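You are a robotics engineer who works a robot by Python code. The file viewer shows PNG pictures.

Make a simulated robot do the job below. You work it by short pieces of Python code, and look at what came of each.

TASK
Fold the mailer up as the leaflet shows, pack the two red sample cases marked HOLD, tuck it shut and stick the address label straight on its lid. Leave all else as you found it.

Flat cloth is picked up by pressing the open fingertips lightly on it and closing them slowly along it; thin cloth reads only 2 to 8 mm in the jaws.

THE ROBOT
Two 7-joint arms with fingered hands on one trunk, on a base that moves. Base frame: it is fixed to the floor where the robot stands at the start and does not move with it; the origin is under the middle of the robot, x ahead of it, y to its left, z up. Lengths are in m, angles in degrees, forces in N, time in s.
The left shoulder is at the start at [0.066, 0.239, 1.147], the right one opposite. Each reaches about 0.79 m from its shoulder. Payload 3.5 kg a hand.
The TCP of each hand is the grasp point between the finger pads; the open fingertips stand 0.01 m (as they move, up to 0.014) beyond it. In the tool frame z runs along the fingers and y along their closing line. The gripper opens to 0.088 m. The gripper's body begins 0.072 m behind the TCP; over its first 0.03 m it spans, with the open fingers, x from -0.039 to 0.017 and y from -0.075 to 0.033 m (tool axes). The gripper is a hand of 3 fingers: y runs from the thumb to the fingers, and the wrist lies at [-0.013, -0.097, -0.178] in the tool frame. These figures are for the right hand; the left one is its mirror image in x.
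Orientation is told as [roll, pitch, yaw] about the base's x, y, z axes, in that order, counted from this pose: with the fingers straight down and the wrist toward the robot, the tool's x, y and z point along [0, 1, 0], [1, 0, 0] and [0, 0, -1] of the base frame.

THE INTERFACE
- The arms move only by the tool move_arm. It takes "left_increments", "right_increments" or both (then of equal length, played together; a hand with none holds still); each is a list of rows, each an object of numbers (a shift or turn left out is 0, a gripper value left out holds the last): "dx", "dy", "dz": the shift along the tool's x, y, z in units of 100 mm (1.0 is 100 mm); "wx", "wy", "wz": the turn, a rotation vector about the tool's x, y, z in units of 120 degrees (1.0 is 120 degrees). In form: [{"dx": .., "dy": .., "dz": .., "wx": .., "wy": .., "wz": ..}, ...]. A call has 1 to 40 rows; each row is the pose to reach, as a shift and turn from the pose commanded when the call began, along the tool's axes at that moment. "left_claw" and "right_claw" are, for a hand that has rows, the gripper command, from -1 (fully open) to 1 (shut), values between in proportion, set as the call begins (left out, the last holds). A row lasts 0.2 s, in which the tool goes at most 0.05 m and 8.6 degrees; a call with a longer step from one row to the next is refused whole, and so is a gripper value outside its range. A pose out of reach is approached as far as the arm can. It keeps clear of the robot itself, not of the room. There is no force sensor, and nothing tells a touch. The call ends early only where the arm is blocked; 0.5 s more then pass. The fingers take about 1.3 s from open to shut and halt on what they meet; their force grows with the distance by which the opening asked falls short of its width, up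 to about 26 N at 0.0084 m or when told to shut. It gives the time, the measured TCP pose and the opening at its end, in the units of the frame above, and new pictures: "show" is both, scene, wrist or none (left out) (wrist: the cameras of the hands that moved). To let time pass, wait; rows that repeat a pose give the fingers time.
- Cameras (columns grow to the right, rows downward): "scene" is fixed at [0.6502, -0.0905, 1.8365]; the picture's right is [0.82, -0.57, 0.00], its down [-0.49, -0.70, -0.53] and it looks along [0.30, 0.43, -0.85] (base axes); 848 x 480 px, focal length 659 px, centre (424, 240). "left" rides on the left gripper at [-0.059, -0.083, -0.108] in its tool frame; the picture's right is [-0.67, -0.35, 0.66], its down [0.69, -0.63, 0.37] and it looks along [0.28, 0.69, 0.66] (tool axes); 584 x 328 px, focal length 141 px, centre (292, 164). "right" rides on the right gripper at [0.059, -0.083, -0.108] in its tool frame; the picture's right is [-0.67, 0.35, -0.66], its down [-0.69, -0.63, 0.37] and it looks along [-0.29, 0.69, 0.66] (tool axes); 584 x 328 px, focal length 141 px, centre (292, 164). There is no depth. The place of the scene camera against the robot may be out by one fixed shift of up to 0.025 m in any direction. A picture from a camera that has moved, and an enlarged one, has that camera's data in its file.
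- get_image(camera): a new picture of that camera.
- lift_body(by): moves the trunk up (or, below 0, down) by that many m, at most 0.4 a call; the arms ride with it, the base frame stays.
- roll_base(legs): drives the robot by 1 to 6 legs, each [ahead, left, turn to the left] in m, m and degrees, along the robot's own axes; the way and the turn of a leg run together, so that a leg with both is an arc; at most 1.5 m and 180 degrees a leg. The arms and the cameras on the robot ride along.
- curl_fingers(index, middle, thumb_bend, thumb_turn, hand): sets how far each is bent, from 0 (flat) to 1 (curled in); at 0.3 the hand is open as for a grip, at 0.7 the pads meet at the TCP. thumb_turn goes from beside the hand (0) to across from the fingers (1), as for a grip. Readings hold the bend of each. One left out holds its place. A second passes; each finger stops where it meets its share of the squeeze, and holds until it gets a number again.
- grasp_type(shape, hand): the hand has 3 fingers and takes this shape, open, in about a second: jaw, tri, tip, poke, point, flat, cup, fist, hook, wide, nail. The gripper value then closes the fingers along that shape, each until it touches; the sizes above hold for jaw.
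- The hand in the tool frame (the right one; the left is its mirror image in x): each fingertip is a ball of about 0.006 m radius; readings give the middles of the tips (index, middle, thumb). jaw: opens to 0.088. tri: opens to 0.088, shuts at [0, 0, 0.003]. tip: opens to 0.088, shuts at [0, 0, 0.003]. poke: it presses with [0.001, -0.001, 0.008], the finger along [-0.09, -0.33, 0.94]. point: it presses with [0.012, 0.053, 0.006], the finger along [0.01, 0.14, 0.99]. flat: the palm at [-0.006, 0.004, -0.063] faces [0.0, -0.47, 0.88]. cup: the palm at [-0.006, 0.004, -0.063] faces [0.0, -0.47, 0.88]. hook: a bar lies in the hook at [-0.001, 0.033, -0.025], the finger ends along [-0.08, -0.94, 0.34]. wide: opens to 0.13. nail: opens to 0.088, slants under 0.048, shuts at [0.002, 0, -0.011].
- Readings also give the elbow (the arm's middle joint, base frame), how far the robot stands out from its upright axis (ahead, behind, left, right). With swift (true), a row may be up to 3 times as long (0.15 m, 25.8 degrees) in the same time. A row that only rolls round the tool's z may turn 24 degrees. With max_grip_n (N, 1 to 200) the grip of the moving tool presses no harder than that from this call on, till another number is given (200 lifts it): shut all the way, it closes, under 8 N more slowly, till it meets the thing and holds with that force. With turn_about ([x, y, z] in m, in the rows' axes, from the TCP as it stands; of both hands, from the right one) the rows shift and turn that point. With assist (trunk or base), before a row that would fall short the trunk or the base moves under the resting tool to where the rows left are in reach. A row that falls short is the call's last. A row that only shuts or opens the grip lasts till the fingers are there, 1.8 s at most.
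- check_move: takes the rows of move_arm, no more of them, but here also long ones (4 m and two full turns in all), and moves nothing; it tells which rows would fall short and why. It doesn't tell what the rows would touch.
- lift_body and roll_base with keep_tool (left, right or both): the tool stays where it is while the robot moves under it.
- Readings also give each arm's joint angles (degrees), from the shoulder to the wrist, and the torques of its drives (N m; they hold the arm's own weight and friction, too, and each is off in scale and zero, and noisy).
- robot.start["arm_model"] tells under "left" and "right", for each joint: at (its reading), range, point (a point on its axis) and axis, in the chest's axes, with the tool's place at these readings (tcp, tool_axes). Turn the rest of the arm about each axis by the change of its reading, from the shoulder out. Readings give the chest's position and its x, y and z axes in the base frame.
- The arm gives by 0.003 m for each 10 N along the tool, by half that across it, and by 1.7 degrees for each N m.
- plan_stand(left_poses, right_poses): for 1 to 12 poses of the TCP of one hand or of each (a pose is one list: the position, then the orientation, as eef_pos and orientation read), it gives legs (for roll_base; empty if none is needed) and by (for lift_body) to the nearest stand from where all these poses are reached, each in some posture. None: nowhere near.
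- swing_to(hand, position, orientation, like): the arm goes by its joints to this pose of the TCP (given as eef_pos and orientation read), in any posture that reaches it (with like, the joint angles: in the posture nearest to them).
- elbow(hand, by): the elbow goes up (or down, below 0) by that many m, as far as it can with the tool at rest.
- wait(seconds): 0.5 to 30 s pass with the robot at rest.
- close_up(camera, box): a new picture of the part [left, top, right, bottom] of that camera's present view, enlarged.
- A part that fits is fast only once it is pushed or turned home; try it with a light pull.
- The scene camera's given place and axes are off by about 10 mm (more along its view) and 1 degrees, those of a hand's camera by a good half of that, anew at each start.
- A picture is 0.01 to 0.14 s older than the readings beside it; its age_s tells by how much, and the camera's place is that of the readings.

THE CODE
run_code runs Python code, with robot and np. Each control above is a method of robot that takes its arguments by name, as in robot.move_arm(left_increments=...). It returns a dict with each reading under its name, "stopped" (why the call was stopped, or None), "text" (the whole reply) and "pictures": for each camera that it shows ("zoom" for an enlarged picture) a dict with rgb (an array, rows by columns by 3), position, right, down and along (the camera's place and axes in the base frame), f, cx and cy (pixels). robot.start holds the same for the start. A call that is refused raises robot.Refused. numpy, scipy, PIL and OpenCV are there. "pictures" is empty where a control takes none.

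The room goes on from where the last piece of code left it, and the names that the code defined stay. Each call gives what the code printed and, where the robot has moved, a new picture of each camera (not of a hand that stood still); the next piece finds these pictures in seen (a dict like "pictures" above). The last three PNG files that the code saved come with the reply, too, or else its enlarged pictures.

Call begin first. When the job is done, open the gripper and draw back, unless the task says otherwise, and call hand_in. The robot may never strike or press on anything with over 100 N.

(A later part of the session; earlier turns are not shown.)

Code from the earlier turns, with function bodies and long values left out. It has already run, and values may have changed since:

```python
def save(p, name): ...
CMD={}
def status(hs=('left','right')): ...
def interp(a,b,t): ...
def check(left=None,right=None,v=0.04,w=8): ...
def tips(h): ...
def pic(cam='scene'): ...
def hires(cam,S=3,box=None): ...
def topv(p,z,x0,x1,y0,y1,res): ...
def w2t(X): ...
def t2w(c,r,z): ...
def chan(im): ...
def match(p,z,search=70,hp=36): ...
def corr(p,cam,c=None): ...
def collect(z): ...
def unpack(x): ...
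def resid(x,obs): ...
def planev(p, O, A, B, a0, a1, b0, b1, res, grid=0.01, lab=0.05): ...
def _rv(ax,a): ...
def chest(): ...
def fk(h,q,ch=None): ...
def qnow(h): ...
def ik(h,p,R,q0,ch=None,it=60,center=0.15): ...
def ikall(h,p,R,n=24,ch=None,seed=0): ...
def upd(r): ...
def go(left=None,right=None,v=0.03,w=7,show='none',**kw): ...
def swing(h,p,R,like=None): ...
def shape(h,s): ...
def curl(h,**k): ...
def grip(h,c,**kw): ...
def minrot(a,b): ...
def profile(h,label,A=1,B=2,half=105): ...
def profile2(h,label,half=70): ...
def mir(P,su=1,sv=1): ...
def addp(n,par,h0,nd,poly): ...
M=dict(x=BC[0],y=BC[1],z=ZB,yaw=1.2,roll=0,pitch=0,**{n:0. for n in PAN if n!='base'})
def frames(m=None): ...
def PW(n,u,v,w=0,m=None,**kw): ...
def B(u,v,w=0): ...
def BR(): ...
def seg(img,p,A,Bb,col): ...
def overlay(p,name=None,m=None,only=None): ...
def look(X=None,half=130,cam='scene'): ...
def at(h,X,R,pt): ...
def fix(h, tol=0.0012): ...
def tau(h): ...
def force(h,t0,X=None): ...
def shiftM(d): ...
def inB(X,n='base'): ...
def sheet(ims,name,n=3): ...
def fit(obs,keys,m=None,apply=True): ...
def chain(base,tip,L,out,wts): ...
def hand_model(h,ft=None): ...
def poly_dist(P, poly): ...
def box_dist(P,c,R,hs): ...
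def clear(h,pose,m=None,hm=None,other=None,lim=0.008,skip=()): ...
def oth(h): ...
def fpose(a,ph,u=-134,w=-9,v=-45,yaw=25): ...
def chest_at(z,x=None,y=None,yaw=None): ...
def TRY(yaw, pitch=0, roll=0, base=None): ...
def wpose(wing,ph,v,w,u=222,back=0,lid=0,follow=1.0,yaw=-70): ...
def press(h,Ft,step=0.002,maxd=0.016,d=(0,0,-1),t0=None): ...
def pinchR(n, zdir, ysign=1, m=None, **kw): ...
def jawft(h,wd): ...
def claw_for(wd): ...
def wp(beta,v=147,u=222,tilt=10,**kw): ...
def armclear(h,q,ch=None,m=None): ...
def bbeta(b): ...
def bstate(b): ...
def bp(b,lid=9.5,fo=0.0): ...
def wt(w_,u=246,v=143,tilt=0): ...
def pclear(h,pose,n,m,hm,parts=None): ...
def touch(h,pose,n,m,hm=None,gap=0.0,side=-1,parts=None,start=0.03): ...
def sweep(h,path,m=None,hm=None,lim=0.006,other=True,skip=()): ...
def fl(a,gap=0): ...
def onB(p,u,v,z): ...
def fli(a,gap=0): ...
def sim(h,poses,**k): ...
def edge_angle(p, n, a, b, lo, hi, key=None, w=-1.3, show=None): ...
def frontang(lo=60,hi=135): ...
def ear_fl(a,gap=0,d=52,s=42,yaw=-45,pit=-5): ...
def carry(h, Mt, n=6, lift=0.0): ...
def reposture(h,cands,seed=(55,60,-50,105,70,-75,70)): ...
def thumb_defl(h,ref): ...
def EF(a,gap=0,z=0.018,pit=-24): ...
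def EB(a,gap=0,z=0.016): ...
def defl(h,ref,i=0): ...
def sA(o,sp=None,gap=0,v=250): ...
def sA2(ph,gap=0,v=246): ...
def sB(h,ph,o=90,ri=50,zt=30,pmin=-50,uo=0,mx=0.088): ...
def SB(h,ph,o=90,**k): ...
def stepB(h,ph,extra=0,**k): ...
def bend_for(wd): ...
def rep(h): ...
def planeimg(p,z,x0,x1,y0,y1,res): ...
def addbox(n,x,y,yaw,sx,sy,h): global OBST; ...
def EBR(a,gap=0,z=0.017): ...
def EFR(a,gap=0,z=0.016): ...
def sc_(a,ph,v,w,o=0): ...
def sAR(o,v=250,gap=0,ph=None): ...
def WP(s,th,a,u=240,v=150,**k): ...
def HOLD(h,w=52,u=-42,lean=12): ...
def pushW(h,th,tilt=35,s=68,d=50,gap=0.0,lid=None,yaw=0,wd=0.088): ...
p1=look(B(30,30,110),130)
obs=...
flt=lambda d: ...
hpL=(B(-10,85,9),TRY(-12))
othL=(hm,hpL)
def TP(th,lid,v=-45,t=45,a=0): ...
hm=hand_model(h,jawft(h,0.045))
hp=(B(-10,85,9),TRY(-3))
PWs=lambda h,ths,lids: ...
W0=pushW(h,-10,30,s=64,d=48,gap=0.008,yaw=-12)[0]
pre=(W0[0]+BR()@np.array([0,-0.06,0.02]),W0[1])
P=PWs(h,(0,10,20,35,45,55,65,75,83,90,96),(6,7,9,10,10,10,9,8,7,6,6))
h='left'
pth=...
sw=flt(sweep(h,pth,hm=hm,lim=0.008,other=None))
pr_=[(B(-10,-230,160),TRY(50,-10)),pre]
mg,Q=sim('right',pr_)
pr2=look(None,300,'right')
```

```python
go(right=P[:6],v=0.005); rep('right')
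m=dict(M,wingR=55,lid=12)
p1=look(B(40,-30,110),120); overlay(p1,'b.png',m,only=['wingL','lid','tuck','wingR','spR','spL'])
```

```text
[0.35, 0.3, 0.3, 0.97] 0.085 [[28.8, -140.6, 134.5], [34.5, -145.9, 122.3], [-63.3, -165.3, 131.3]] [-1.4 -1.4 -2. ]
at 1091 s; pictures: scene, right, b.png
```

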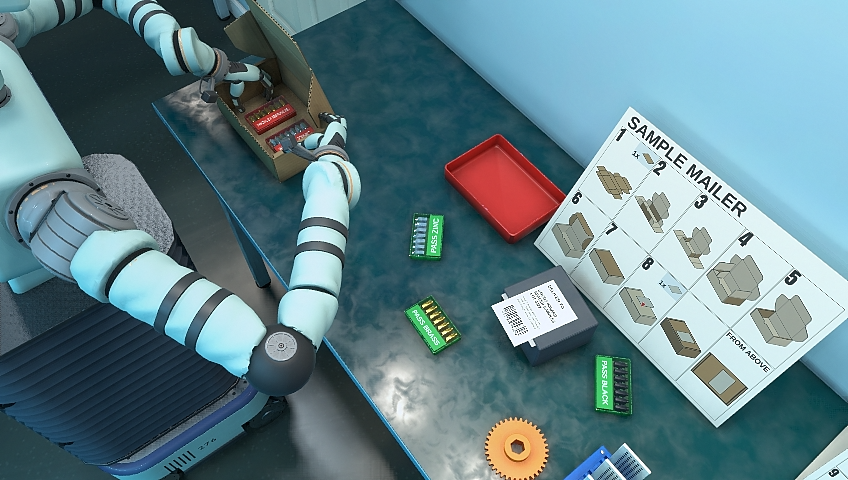

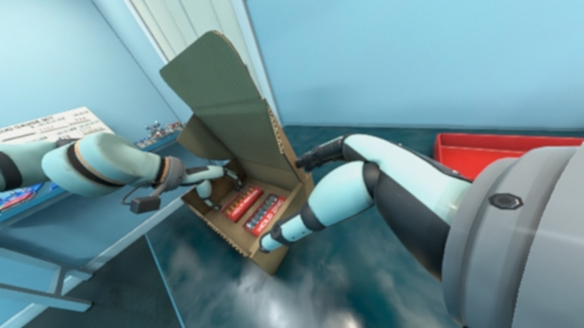

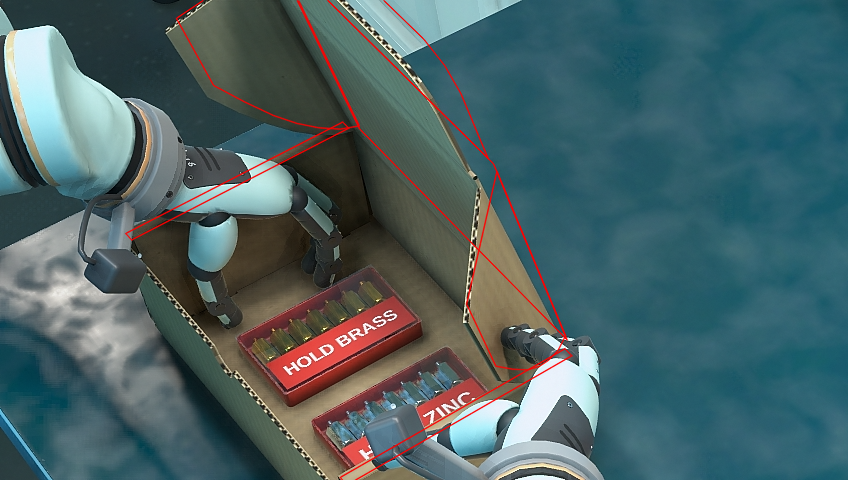

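```python
go(right=P[6:],v=0.004); rep('right')
m=dict(M,wingR=95,lid=11)
p1=look(B(40,-30,110),120); overlay(p1,'b.png',m,only=['wingL','lid','tuck','wingR','spR','spL'])
go(right=[(CMD['right'][0]+BR()@[0.012,-0.03,0],None),(CMD['right'][0]+BR()@[0.0,-0.09,0.03],None)],v=0.008)
M.update(wingR=58)
p2=look(B(40,0,130),130); overlay(p2,'a.png',only=['wingL','lid','tuck','wingR','spR','spL']); save(p2,'c.png')
```

```text
[0.39, 0.3, 0.33, 0.97] 0.085 [[8.4, -110.0, 134.7], [21.6, -116.3, 123.4], [-76.3, -135.4, 131.7]] [-2.7 -1.5 -3.2]
at 1097 s; pictures: scene, right, b.png, a.png, c.png
```

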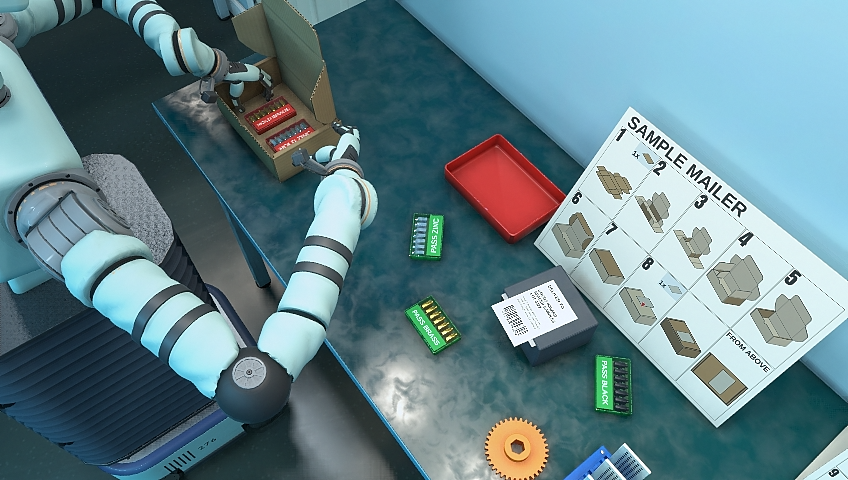

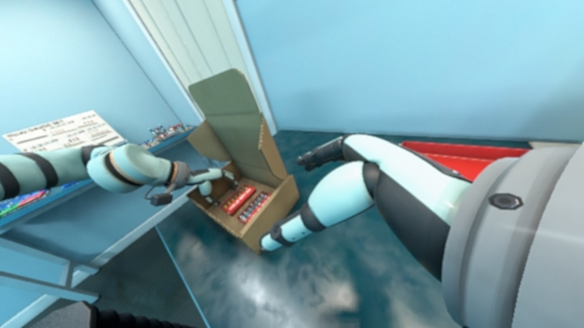

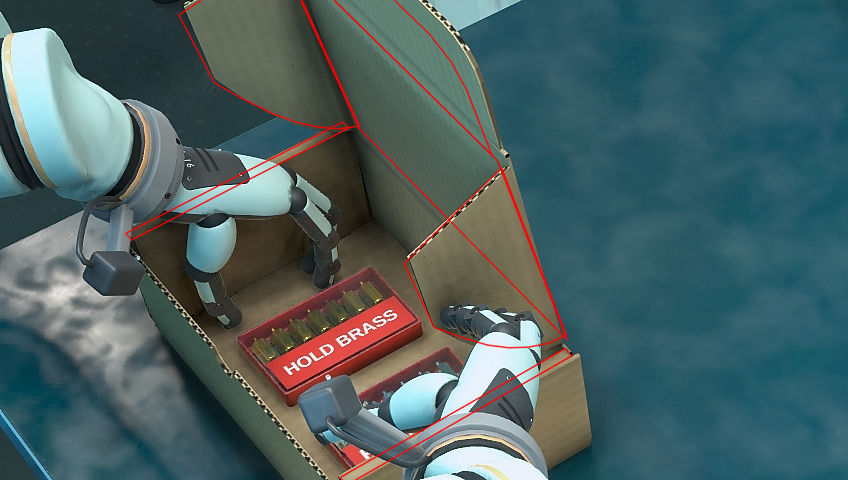

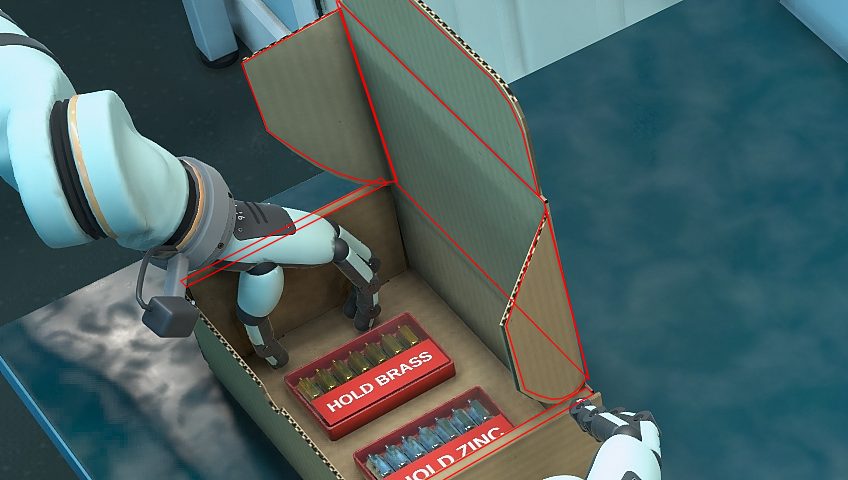

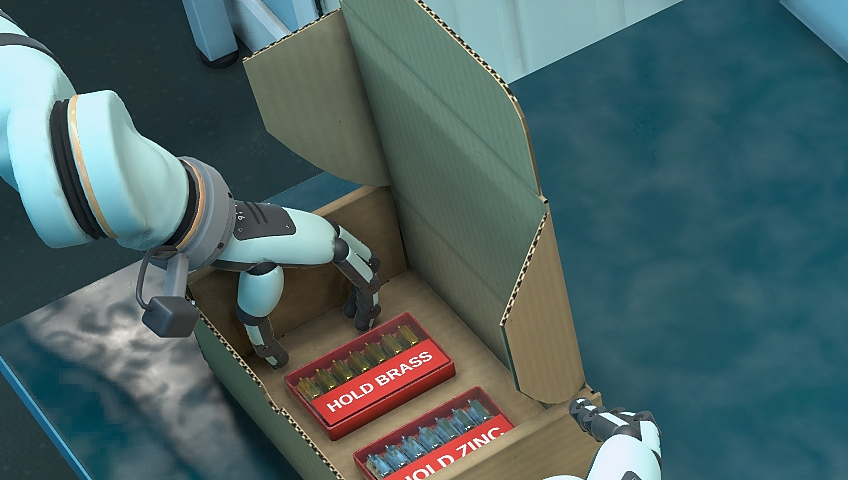

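```python
obs=[(p2,'wingR',(263,-169,-1.3),(502,324)),(p2,'wingR',(211,-169,-1.3),(516,391)),(p2,'lid',(292,-105,-1.3),(546,201)),(p2,'tuck',(352,-94,-1.3),(514,100)),(p2,'wingL',(263,169,-1.3),(244,60))]
fit(obs,['lid','wingL','wingR','tuck'])
st=((0,M['lid']),(16,12),(30,9),(45,2),(60,-4),(75,-9),(90,-13),(102,-15))
P=[TP(t,l,v=-40,t=42,a=22) if False else TP(t,l,-40,42,22) for t,l in st]
```

```text
{'lid': 6.0, 'wingL': 64.9, 'wingR': 62.5, 'tuck': -1.4} res mm [-1.  -0.1  1.6 -1.8  0.  -0.5  0.4  0.6 -1.6  0.2]
at 1097 s; pictures: none, as the robot has not moved
```

```python
h='right'; hm=hand_model(h,jawft(h,0.04))
T0=TP(M['tuck'],M['lid'],-40,42,22); Tpre=(T0[0]-T0[1][:,2]*0.06,T0[1])
way=[(B(0,-230,230),TRY(40,-10)),(B(30,-150,310),T0[1]),Tpre]
print(inB(T0[0]),inB(Tpre[0])); print(sweep(h,way+[T0],hm=hm,lim=0.012))
mg,Q=sim(h,way+[T0]+P); print(np.round(Q))
for (t,l),po in zip(st,P): print('   ',t,l,inB(po[0]),clear(h,po,dict(M,tuck=t,lid=l),hand_model(h,jawft(h,0.02)),oth('left'),lim=0.02,skip=('tuck',)),armclear(h,Q[4+st.index((t,l))],m=dict(M,tuck=t,lid=l)))
print(check(right=way+[T0]+P))
```

```text
[ 65.4 -40.  258.5] [ 62.9 -62.5 314.1]
{}
right worst margin 11 at pose 6 [ 87.  53. -62. 133.  46. -96. 129.] end [ 64.  43. -70. 114. -43. -78. 135.]
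[[ 62.  83. -27. 123. 110. -71.  35.]
 [ 95.  72. -47. 116. 108. -91. 101.]
 [104.  55. -55. 105. 102. -93. 108.]
 [ 99.  52. -59. 107.  93. -89. 111.]
 [ 99.  52. -59. 109.  91. -88. 112.]
 [ 93.  55. -61. 129.  63. -93. 127.]
 [ 87.  53. -62. 133.  46. -96. 129.]
 [ 82.  51. -62. 132.  32. -94. 126.]
 [ 77.  49. -64. 130.  15. -89. 124.]
 [ 72.  48. -67. 127.  -4. -84. 125.]
 [ 68.  46. -69. 121. -25. -80. 129.]
 [ 64.  43. -70. 114. -43. -78. 135.]]
    0 5.9672298785547095 [ 64.4 -40.  258.4] {} ('box', 114, [0.84, 0.42, 1.15])
    16 12 [ 33.8 -40.  252.6] {} ('box', 114, [0.83, 0.4, 1.13])
    30 9 [ 34.3 -40.  249.6] {} ('box', 114, [0.83, 0.4, 1.1])
    45 2 [ 47.5 -40.  246.9] {} ('box', 114, [0.83, 0.4, 1.07])
    60 -4 [ 58.3 -40.  241.2] {} ('box', 114, [0.82, 0.4, 1.04])
    75 -9 [ 66.9 -40.  233.1] {} ('box', 94, [0.81, 0.4, 1.01])
    90 -13 [ 73.9 -40.  223.3] {} ('box', 47, [0.81, 0.4, 0.99])
    102 -15 [ 77.4 -40.  214.7] {'wrist>front': 8.1, 'wrist>feR': 10.6, 'wrist>outR': 7.8, 'wrist>spR': 8.2, 'wrist>inR': 9.6} ('box', 5, [0.8, 0.41, 0.97])
every row is in reach
right fingertips at the last pose, as now bent (base frame): [[1.027, 0.779, 1.064], [1.033, 0.766, 1.067], [1.019, 0.773, 0.968]]
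at 1097 s; pictures: scene
```

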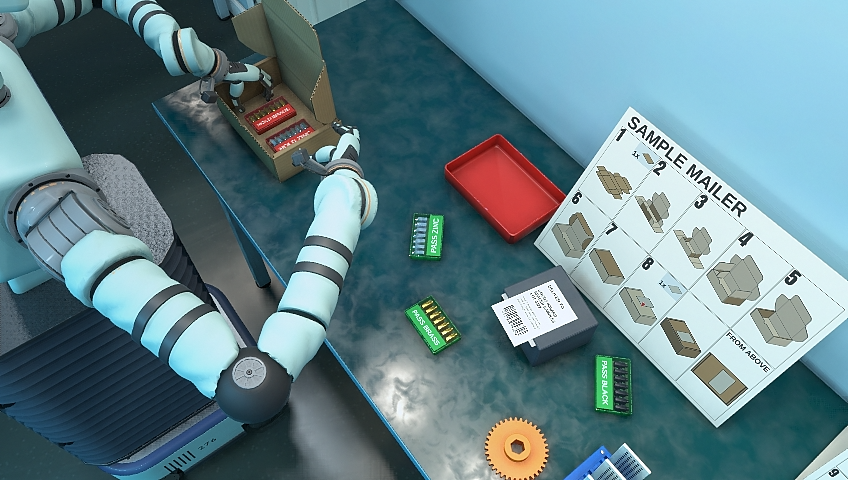

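```python
go(right=way,v=0.025,w=6,right_claw=claw_for(0.04)); fix(h)
go(right=T0,v=0.012); fix(h); rep(h); print(inB(tips(h),'tuck').tolist())
pr2=look(None,300,'right'); overlay(pr2,'a.png',only=['wingL','lid','tuck','wingR','spR','spL'])
```

```text
[0.52, 0.52, 0.51, 1.0] 0.0399 [[92.0, -34.4, 257.4], [91.2, -47.2, 253.5], [39.7, -39.2, 255.0]] [ 0.  -0.3 -0.5]
[[331.7, -34.4, -27.8], [327.9, -47.2, -26.9], [331.7, -39.2, 24.5]]
at 1106 s; pictures: scene, right, a.png
```

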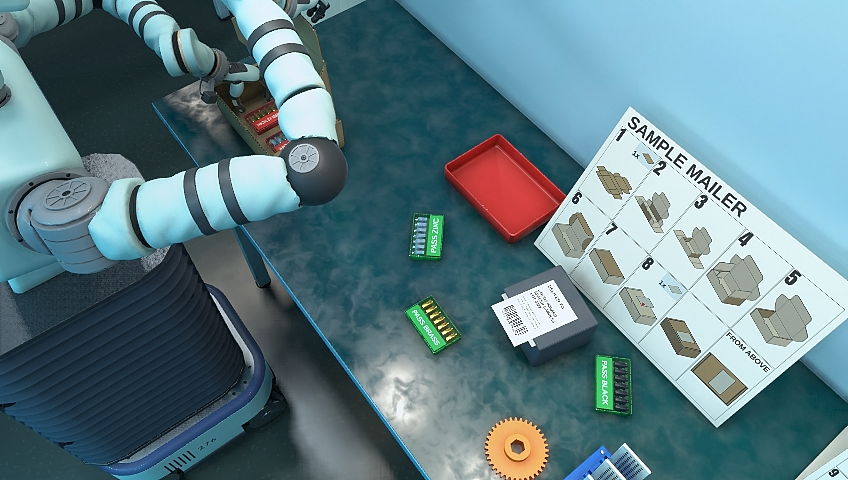

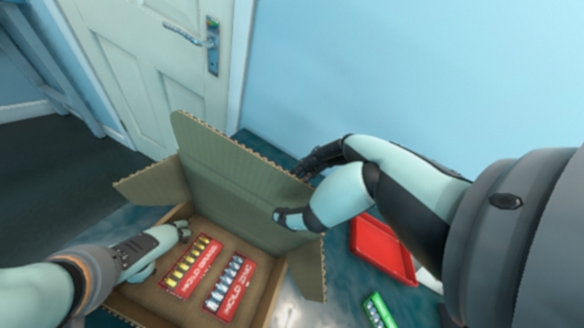

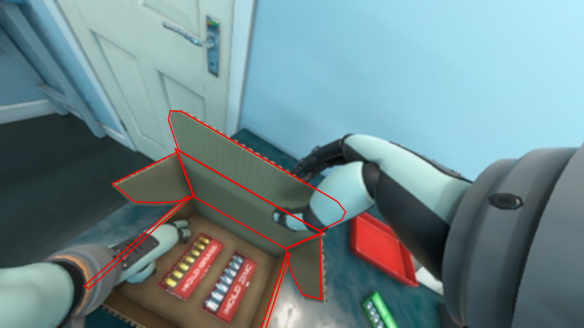

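```python
grip(h,1.0,max_grip_n=24); rep(h)
def TQ(t,l,lead): return (TP(t,l,-40,42,22)[0],TP(t+lead,l,-40,42,22)[1])
go(right=[TQ(5,11,8),TQ(16,13,10),TQ(30,9,10),TQ(45,2,8)],v=0.004,w=3); rep(h)
m=dict(M,tuck=45,lid=2)
pr2=look(None,300,'right'); overlay(pr2,'a.png',m,only=['wingL','lid','tuck','wingR','spR','spL'])
```

```text
[0.71, 0.71, 0.69, 1.0] 0.0001 [[68.4, -35.1, 256.5], [70.6, -47.9, 250.9], [59.3, -39.7, 255.2]] [ 0.3 -0.7 -1.2]
[0.7, 0.71, 0.69, 1.0] 0.0001 [[47.0, -32.8, 251.6], [51.2, -50.0, 248.5], [41.7, -39.4, 244.5]] [-4.1 -0.2  3.4]
at 1113 s; pictures: scene, right, a.png
```

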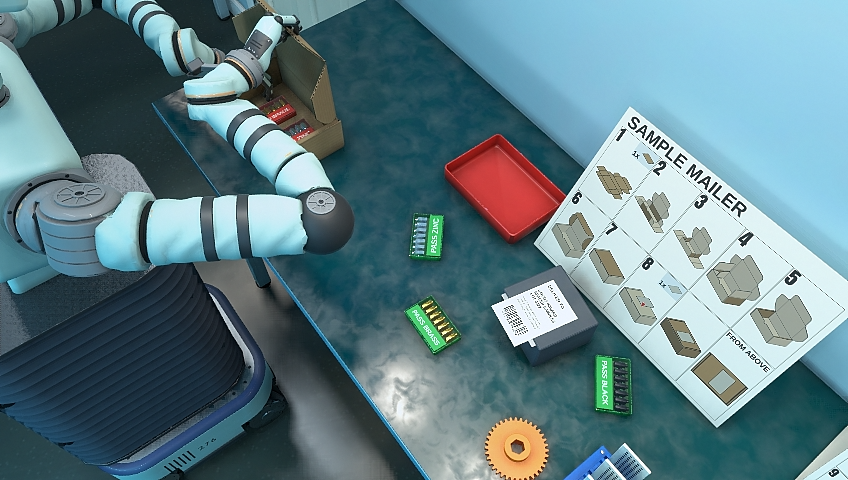

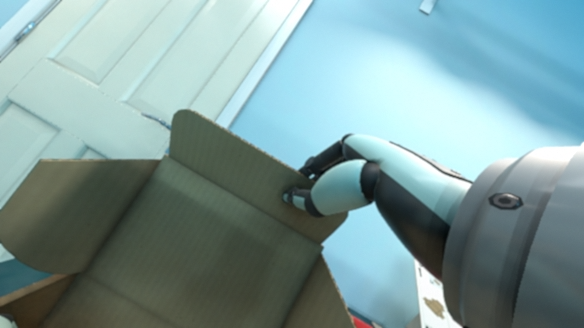

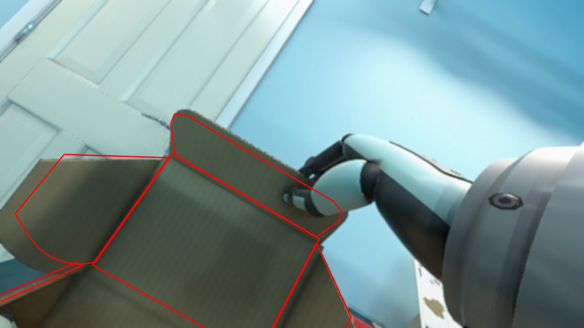

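```python
Pq=[TQ(60,-4,5),TQ(75,-9,0),TQ(88,-14,-6),TQ(100,-17,-13)]
print(sweep(h,Pq,m=dict(M,tuck=95,lid=-15),skip=('tuck',),lim=0.02))
go(right=Pq,v=0.004,w=3); rep(h); status([h])
m=dict(M,tuck=100,lid=-17)
pr2=look(None,300,'right'); overlay(pr2,'a.png',m,only=['wingL','lid','tuck','wingR','spR','spL'])
p2=look(B(80,0,160),130); overlay(p2,'b.png',m,only=['wingL','lid','tuck','wingR','spR','spL'])
```

```text
{}
[0.7, 0.71, 0.69, 1.0] 0.0001 [[82.3, -34.1, 223.4], [87.1, -45.3, 222.4], [79.3, -40.2, 214.3]] [-2.6  0.   4.8]
right pos [1.027  0.7733 1.0265] ori [21.6, -68.4, 3.4] w 0.0001 err mm [-2.6  0.   4.8] deg [-0.1 -0.4  0.2] 
   q [78.0, 49.6, -77.1, 123.4, -11.1, -86.9, 135.6] elbow [0.8239, 0.4044, 1.036]
at 1116 s; pictures: scene, right, a.png, b.png
```

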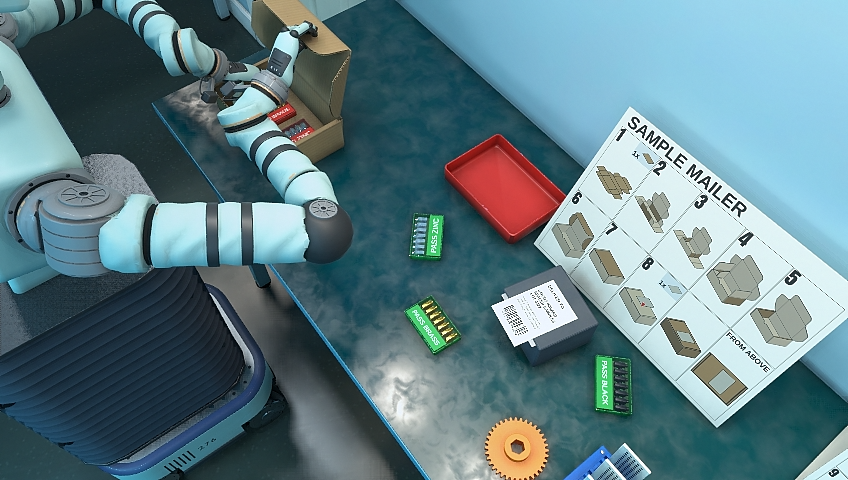

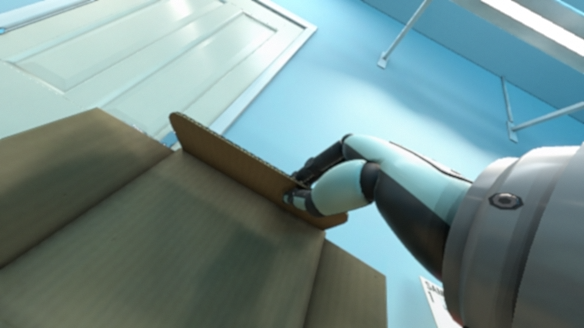

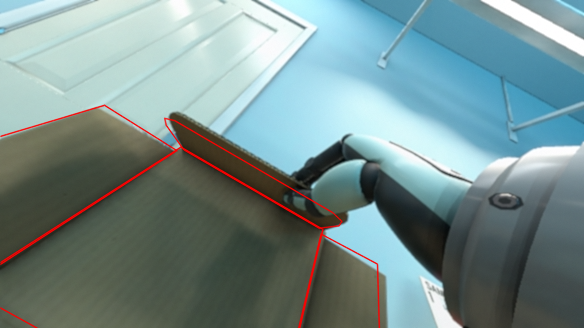

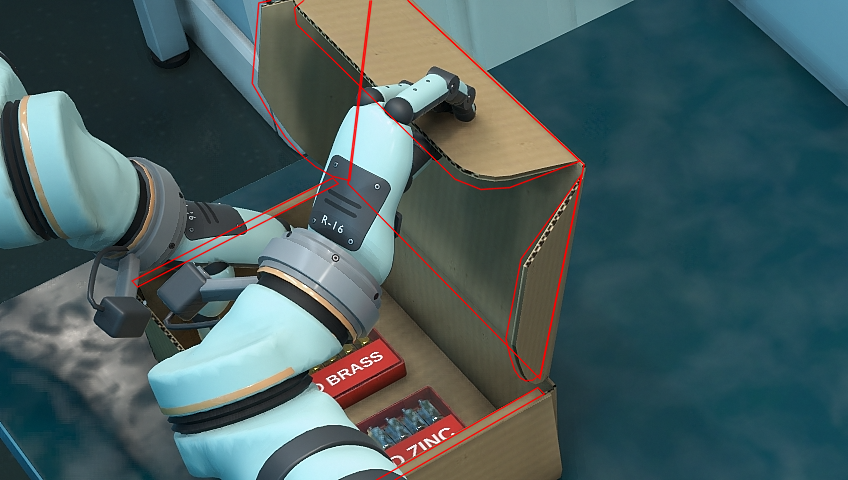

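```python
go(right=TQ(108,-17,-18),v=0.003,w=3); rep(h)
go(right=[TQ(90,-12,-8),TQ(72,-3,-2)],v=0.004,w=3)
grip(h,claw_for(0.045),max_grip_n=200)
po=(CMD[h][0]-CMD[h][1][:,2]*0.06,CMD[h][1])
print(sim(h,[po])[0])
go(right=po,v=0.012)
M.update(tuck=65,lid=0)
pr2=look(None,300,'right'); overlay(pr2,'a.png',only=['wingL','lid','tuck','wingR','spR','spL'])
p2=look(B(60,0,150),130); overlay(p2,'b.png',only=['wingL','lid','tuck','wingR','spR','spL']); status()
```

```text
[0.71, 0.71, 0.69, 1.0] 0.0001 [[81.7, -34.9, 216.6], [86.2, -46.9, 215.9], [80.3, -40.9, 207.2]] [-2.5 -0.7  3.7]
right worst margin 1 at pose 0 [ 70.  53. -65. 143.   2. -97. 124.] end [ 70.  53. -65. 143.   2. -97. 124.]
1.0676696005348276
left pos [0.9332 0.893  0.8115] ori [-0.2, 0.2, -0.1] w 0.0427 err mm [ 2.2 -0.6  6.8] deg [-0.2  0.2  0.1] 
   q [63.6, 50.8, -63.4, 126.8, 65.9, -108.5, 118.6] elbow [0.7807, 1.1886, 0.9874]
right pos [0.9478 0.7459 1.0637] ori [21.7, -65.3, 3.2] w 0.0445 err mm [-1.  -0.9  1.3] deg [-0.1 -0.3  0.1] 
   q [74.5, 54.6, -69.3, 144.2, 3.3, -100.4, 128.9] elbow [0.81, 0.3756, 1.0366]
at 1122 s; pictures: scene, right, a.png, b.png
```

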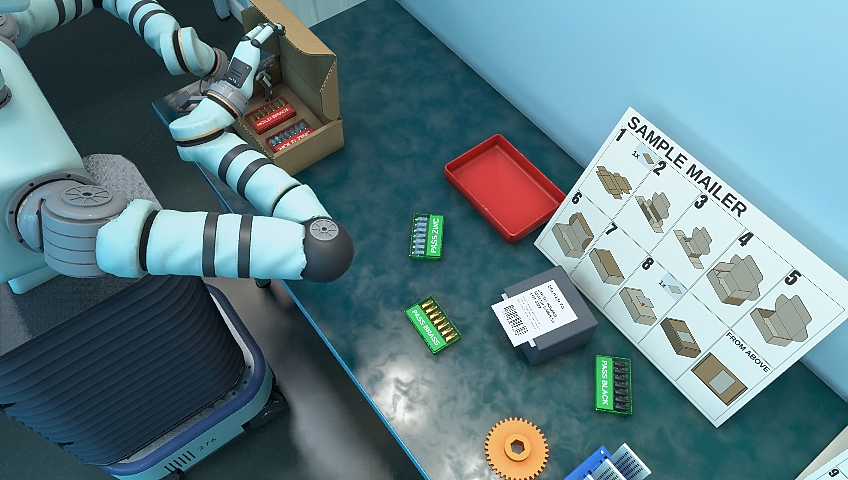

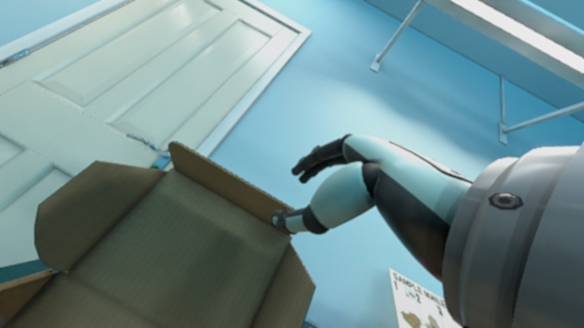

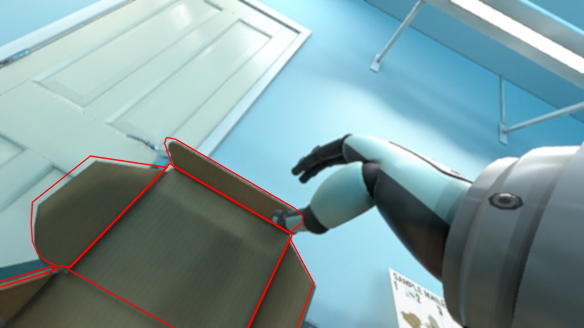

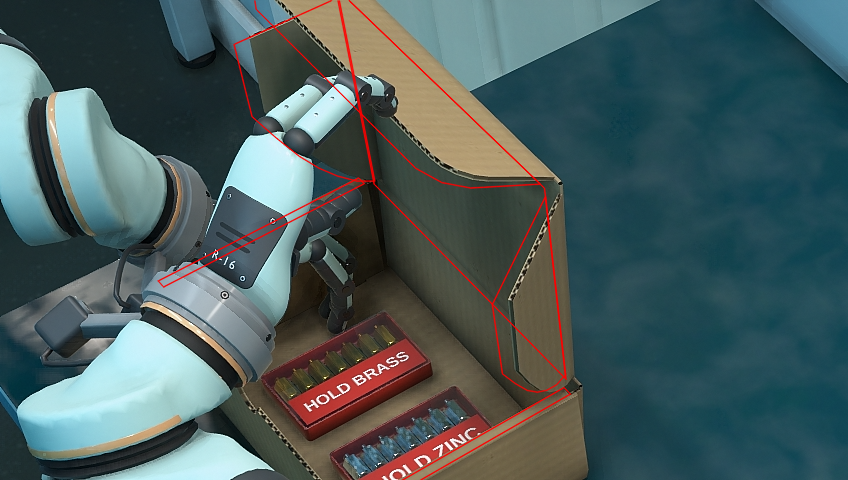

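```python
obs=[(p2,'wingR',(263,-169,-1.3),(511,299)),(p2,'wingR',(211,-169,-1.3),(518,372)),(p2,'lid',(292,-105,-1.3),(559,181)),(p2,'tuck',(352,-94,-1.3),(469,177)),(p2,'wingL',(263,169,-1.3),(251,36))]
fit(obs,['lid','wingL','wingR','tuck'])
def CUP(h,lid,th=93,gap=0.001,tilt=25,wd=0.05,s=105,d=38,follow=1.0,dv=0.0):
    sv=1 if h=='left' else -1; n='wing'+('L' if sv>0 else 'R'); m=dict(M,lid=lid,wingL=th,wingR=th)
    Rl=frames(dict(m,lid=lid*follow))['lid'][0]; es,ev,ed=Rl[:,0],Rl[:,1]*sv,Rl[:,2]
    dd=d+9.6; al=np.arcsin(min(1,dd/(wd*1000+12)))
    y=-ed*np.sin(al)-ev*np.cos(al); z0=ed*np.cos(al)-ev*np.sin(al); z=z0*np.cos(np.radians(tilt))-es*np.sin(np.radians(tilt))
    R=np.stack([np.cross(y,z),y,z],1); hm=hand_model(h,jawft(h,wd))
    po=at(h,PW(n,147.3+s,sv*(105+d),-8.6,m=m),R,[0,-wd/2-0.006,0.002])
    for _ in range(2):
        po=touch(h,po,'lid',m,hm,gap=gap,parts=('index','middle'),start=0.008)
        po=touch(h,po,n,m,hm,gap=0,parts=('thumb',),start=0.008)
    return (po[0]+ev*dv,po[1]),m
for h in ('left','right'):
  for tilt in (15,30):
    P=[]
    for lid,th in ((0,60),(0,93),(20,93),(40,93),(58,93)):
        po,m=CUP(h,lid,th,tilt=tilt); P.append(po)
        if h=='left': print(tilt,lid,th,inB(po[0]),clear(h,po,m,hand_model(h,jawft(h,0.05)),lim=0.008))
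    q0,e,mg,_=ik(h,*P[0],np.array([42,68,-22,100,131,-54,38.]),center=0.05)
    mg,Q=sim(h,P,q=q0); print(e,np.round(Q))
```

```text
{'lid': -4.3, 'wingL': 69.8, 'wingR': 59.1, 'tuck': 70.5} res mm [ 1.7 -2.1 -0.2 -2.4  2.3 -0.8 -4.9 -1.3 -2.3  0.7]
15 0 60 [ 69.2 117.1 178. ] {'index>lid': 6.0, 'indexTip>lid': 1.5, 'middleTip>lid': 3.9, 'indexTip>wingL': 7.4, 'middleTip>wingL': 7.2, 'thumb>wingL': 5.5, 'thumbTip>wingL': 0.0}
15 0 93 [ 68.6  92.9 178. ] {'index>lid': 5.4, 'indexTip>lid': 1.0, 'middleTip>lid': 3.3, 'thumb>wingL': 4.4, 'thumbTip>wingL': -0.0}
15 20 93 [ 32.9  92.9 168.8] {'index>lid': 5.4, 'indexTip>lid': 1.0, 'middleTip>lid': 3.3, 'thumb>wingL': 4.4, 'thumbTip>wingL': -0.0}
15 40 93 [  2.5  92.9 148. ] {'index>lid': 5.4, 'indexTip>lid': 1.0, 'middleTip>lid': 3.3, 'thumb>wingL': 4.4, 'thumbTip>wingL': -0.0}
15 58 93 [-17.3  92.9 121.3] {'index>lid': 5.4, 'indexTip>lid': 1.0, 'middleTip>lid': 3.3, 'thumb>wingL': 4.4, 'thumbTip>wingL': -0.0}
left worst margin 18 at pose 0 [  52.   37.   -6.   74.  146. -102.   48.] end [ 29.  20.  10. 110. 123. -98.   4.]
5.068761620217717e-06 [[  52.   37.   -6.   74.  146. -102.   48.]
 [  53.   34.   -5.   76.  141. -101.   50.]
 [  44.   30.    2.   91.  133.  -99.   38.]
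 [  36.   25.    6.  103.  127.  -98.   22.]
 [  29.   20.   10.  110.  123.  -98.    4.]]
30 0 60 [ 69.7 116.6 178.5] {'index>lid': 5.6, 'indexTip>lid': 1.5, 'middleTip>lid': 6.0, 'thumb>wingL': 4.8, 'thumbTip>wingL': -0.0}
30 0 93 [ 69.2  92.8 178.5] {'index>lid': 5.1, 'indexTip>lid': 1.0, 'middleTip>lid': 5.5, 'thumb>wingL': 3.8, 'thumbTip>wingL': 0.0}
30 20 93 [ 33.3  92.8 169.5] {'index>lid': 5.1, 'indexTip>lid': 1.0, 'middleTip>lid': 5.5, 'thumb>wingL': 3.8, 'thumbTip>wingL': -0.0}
30 40 93 [  2.7  92.8 148.7] {'index>lid': 5.1, 'indexTip>lid': 1.0, 'middleTip>lid': 5.5, 'thumb>wingL': 3.8, 'thumbTip>wingL': -0.0}
30 58 93 [-17.4  92.8 122. ] {'index>lid': 5.1, 'indexTip>lid': 1.0, 'middleTip>lid': 5.5, 'thumb>wingL': 3.8, 'thumbTip>wingL': -0.0}
left worst margin 23 at pose 0 [ 56.  45. -15.  79. 141. -96.  43.] end [ 24.  27.   4. 121. 108. -80.  -2.]
3.4776034064376867e-06 [[ 56.  45. -15.  79. 141. -96.  43.]
 [ 57.  42. -15.  81. 137. -95.  45.]
 [ 45.  40.  -6.  99. 125. -88.  34.]
 [ 34.  35.   0. 113. 114. -83.  19.]
 [ 24.  27.   4. 121. 108. -80.  -2.]]
right worst margin 21 at pose 0 [  58.   31.  -10.   69.  143. -102.   47.] end [ 34.  16.   3. 106. 120. -96.   3.]
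4.90316018632874e-06 [[  58.   31.  -10.   69.  143. -102.   47.]
 [  59.   27.   -9.   70.  139. -100.   48.]
 [  50.   25.   -3.   87.  130.  -98.   37.]
 [  41.   21.    1.   99.  124.  -97.   21.]
 [  34.   16.    3.  106.  120.  -96.    3.]]
right worst margin 26 at pose 0 [ 62.  38. -19.  75. 138. -96.  42.] end [ 30.  24.  -3. 118. 104. -78.  -2.]
3.3243749335853712e-06 [[ 62.  38. -19.  75. 138. -96.  42.]
 [ 63.  35. -19.  76. 134. -95.  44.]
 [ 52.  35. -12.  95. 122. -88.  34.]
 [ 40.  31.  -7. 110. 110. -82.  19.]
 [ 30.  24.  -3. 118. 104. -78.  -2.]]
at 1122 s; pictures: none, as the robot has not moved
```

```python
M.update(wingL=65,wingR=62,tuck=68)
preR=CUP('right',0,60,tilt=27,gap=0.008,dv=0.07)[0]; preL=CUP('left',0,60,tilt=27,gap=0.008,dv=0.07)[0]
wayR=[(B(0,-200,262),interp(CMD['right'],preR,0.3)[1]),(B(40,-220,220),interp(CMD['right'],preR,0.75)[1]),preR]
print(sweep('right',wayR,lim=0.012)); mg,Q=sim('right',wayR); print(np.round(Q)); print(check(right=wayR))
wayL=[(B(-10,85,24),TRY(-3)),(B(-22,85,50),TRY(-5)),(B(-36,85,85),TRY(-15,5)),(B(-52,90,100),TRY(-35,10)),(B(-50,190,115),TRY(-45,8)),(B(20,220,160),interp((preL[0],TRY(-45,8)),preL,0.6)[1]),preL]
print(flt(sweep('left',wayL,lim=0.008,other=None))); mg,Q=sim('left',wayL); print(np.round(Q)); print(check(left=wayL))
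```

```text
{}
right worst margin -30 at pose 0 [ 69.  81. -58. 144.   6. -65. 131.] end [ 100.   62. -105.   67.  -16.   79.  128.]
[[  59.  102.  -48.  139.   -4.  -23.  138.]
 [ 108.   87. -106.   99.   -7.   45.  129.]
 [ 100.   62. -105.   67.  -16.   79.  128.]]
right hand would fall short: row 1, 2 (row 1: joint 4 at its end (1 is at the shoulder); short by 0.115 m and 24.0 degrees; another posture of the arm reaches the last pose; with assist the robot looks for a place from which the rows are in reach)
right fingertips at the last pose, as now bent (base frame): [[1.046, 0.653, 0.987], [1.051, 0.648, 0.975], [1.007, 0.612, 0.985]]
{'palm>spL': (5.0, 0), 'palm>inL': (4.8, 0), 'middle>inL': (8.0, 0), 'index>cB': (6.9, 0)}
left worst margin 6 at pose 6 [ 57.  55. -23.  71. 158. -98.  33.] end [ 57.  55. -23.  71. 158. -98.  33.]
[[  65.   52.  -62.  128.   69. -110.  119.]
 [  68.   54.  -61.  132.   74. -112.  120.]
 [  73.   58.  -58.  133.   86. -106.  108.]
 [  73.   62.  -53.  132.   96.  -96.   80.]
 [  57.   84.  -39.  132.  104.  -77.   43.]
 [  54.   76.  -31.   94.  149.  -84.   22.]
 [  57.   55.  -23.   71.  158.  -98.   33.]]
every row is in reach
left fingertips at the last pose, as now bent (base frame): [[1.03, 0.977, 0.988], [1.035, 0.981, 0.975], [0.988, 1.011, 0.985]]
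at 1122 s; pictures: scene
```

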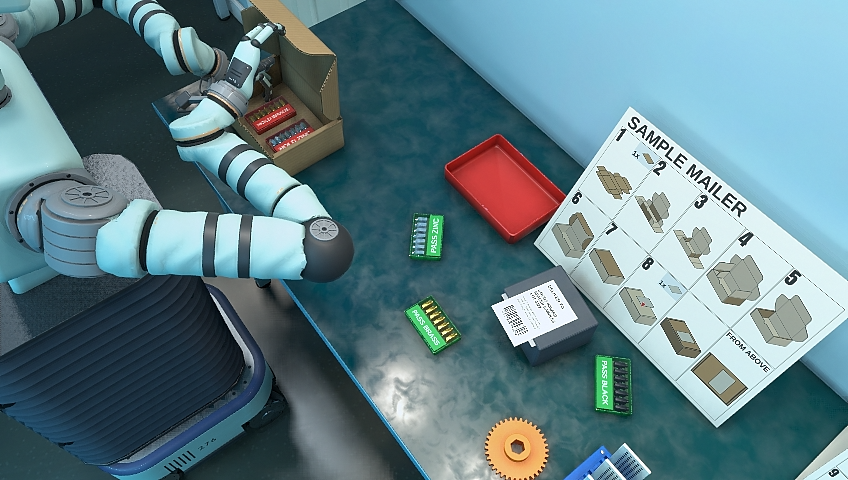

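```python
wayR=[(B(15,-62,290),interp(CMD['right'],T0,0.45)[1]),(B(35,-90,305),T0[1]),(B(35,-160,290),T0[1]),(B(20,-230,230),TRY(40,-10)),preR]
print(sweep('right',wayR,lim=0.02)); mg,Q=sim('right',wayR); print(np.round(Q)); print(check(right=wayR))
```

```text
{}
right worst margin -2 at pose 0 [  75.   54.  -59.  144.   22. -101.  125.] end [  63.   46.  -23.   66.  152. -101.   36.]
[[  81.   52.  -45.  138.   58. -104.  122.]
 [  94.   58.  -43.  113.  104. -102.  112.]
 [  85.   69.  -38.  117.  106.  -95.  101.]
 [  61.   76.  -22.  118.  109.  -80.   35.]
 [  63.   46.  -23.   66.  152. -101.   36.]]
every row is in reach
right fingertips at the last pose, as now bent (base frame): [[1.046, 0.653, 0.987], [1.051, 0.648, 0.975], [1.007, 0.612, 0.985]]
at 1122 s; pictures: scene
```

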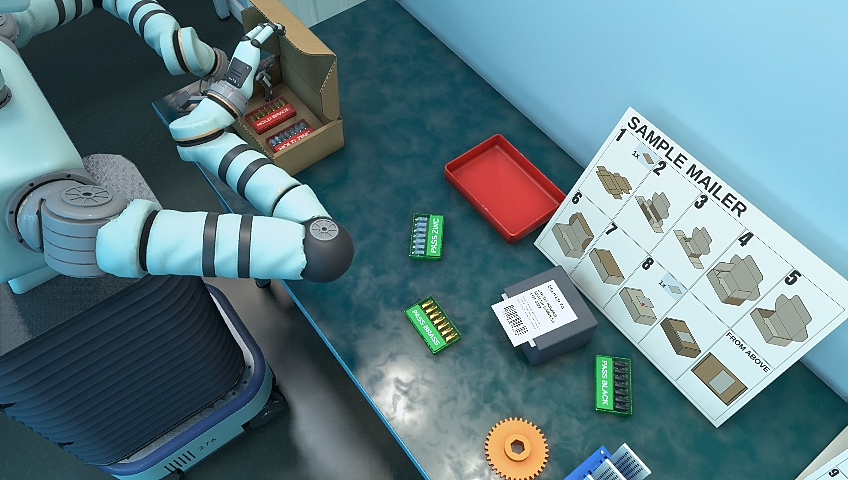

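```python
go(right=wayR,v=0.02,w=5,right_claw=claw_for(0.05))
go(left=wayL[0],v=0.006); go(left=wayL[1:4],v=0.012,w=4); go(left=wayL[4:],v=0.02,w=5,left_claw=claw_for(0.05))
fix('left'); fix('right'); status()
p1=look(B(30,0,110),135); overlay(p1,'b.png',only=['wingL','lid','tuck','wingR','spR','spL','front']); save(p1,'a.png')
pl=corr(hires('left',2),'left'); prr=corr(hires('right',2),'right')
sheet([overlay(pl,only=['wingL','lid','tuck','spL','outL','front']),overlay(prr,only=['wingR','lid','tuck','spR','outR','front'])],'c.png',1)
```

```text
left pos [1.0127 0.9958 0.9842] ori [-64.2, 1.4, -37.1] w 0.0487 err mm [0.4 0.2 0.3] deg [-0.  -0.2 -0.1] 
   q [55.5, 54.7, -19.1, 73.7, 155.5, -98.7, 35.8] elbow [0.7547, 1.2265, 0.9892]
right pos [1.0309 0.6302 0.9838] ori [64.0, 1.4, 42.6] w 0.0492 err mm [ 0.7 -0.  -0.1] deg [-0.1 -0.3 -0.1] 
   q [59.5, 34.0, -0.8, 68.8, 141.4, -118.5, 51.1] elbow [0.8017, 0.428, 0.9502]
at 1141 s; pictures: scene, right, left, b.png, a.png, c.png
```

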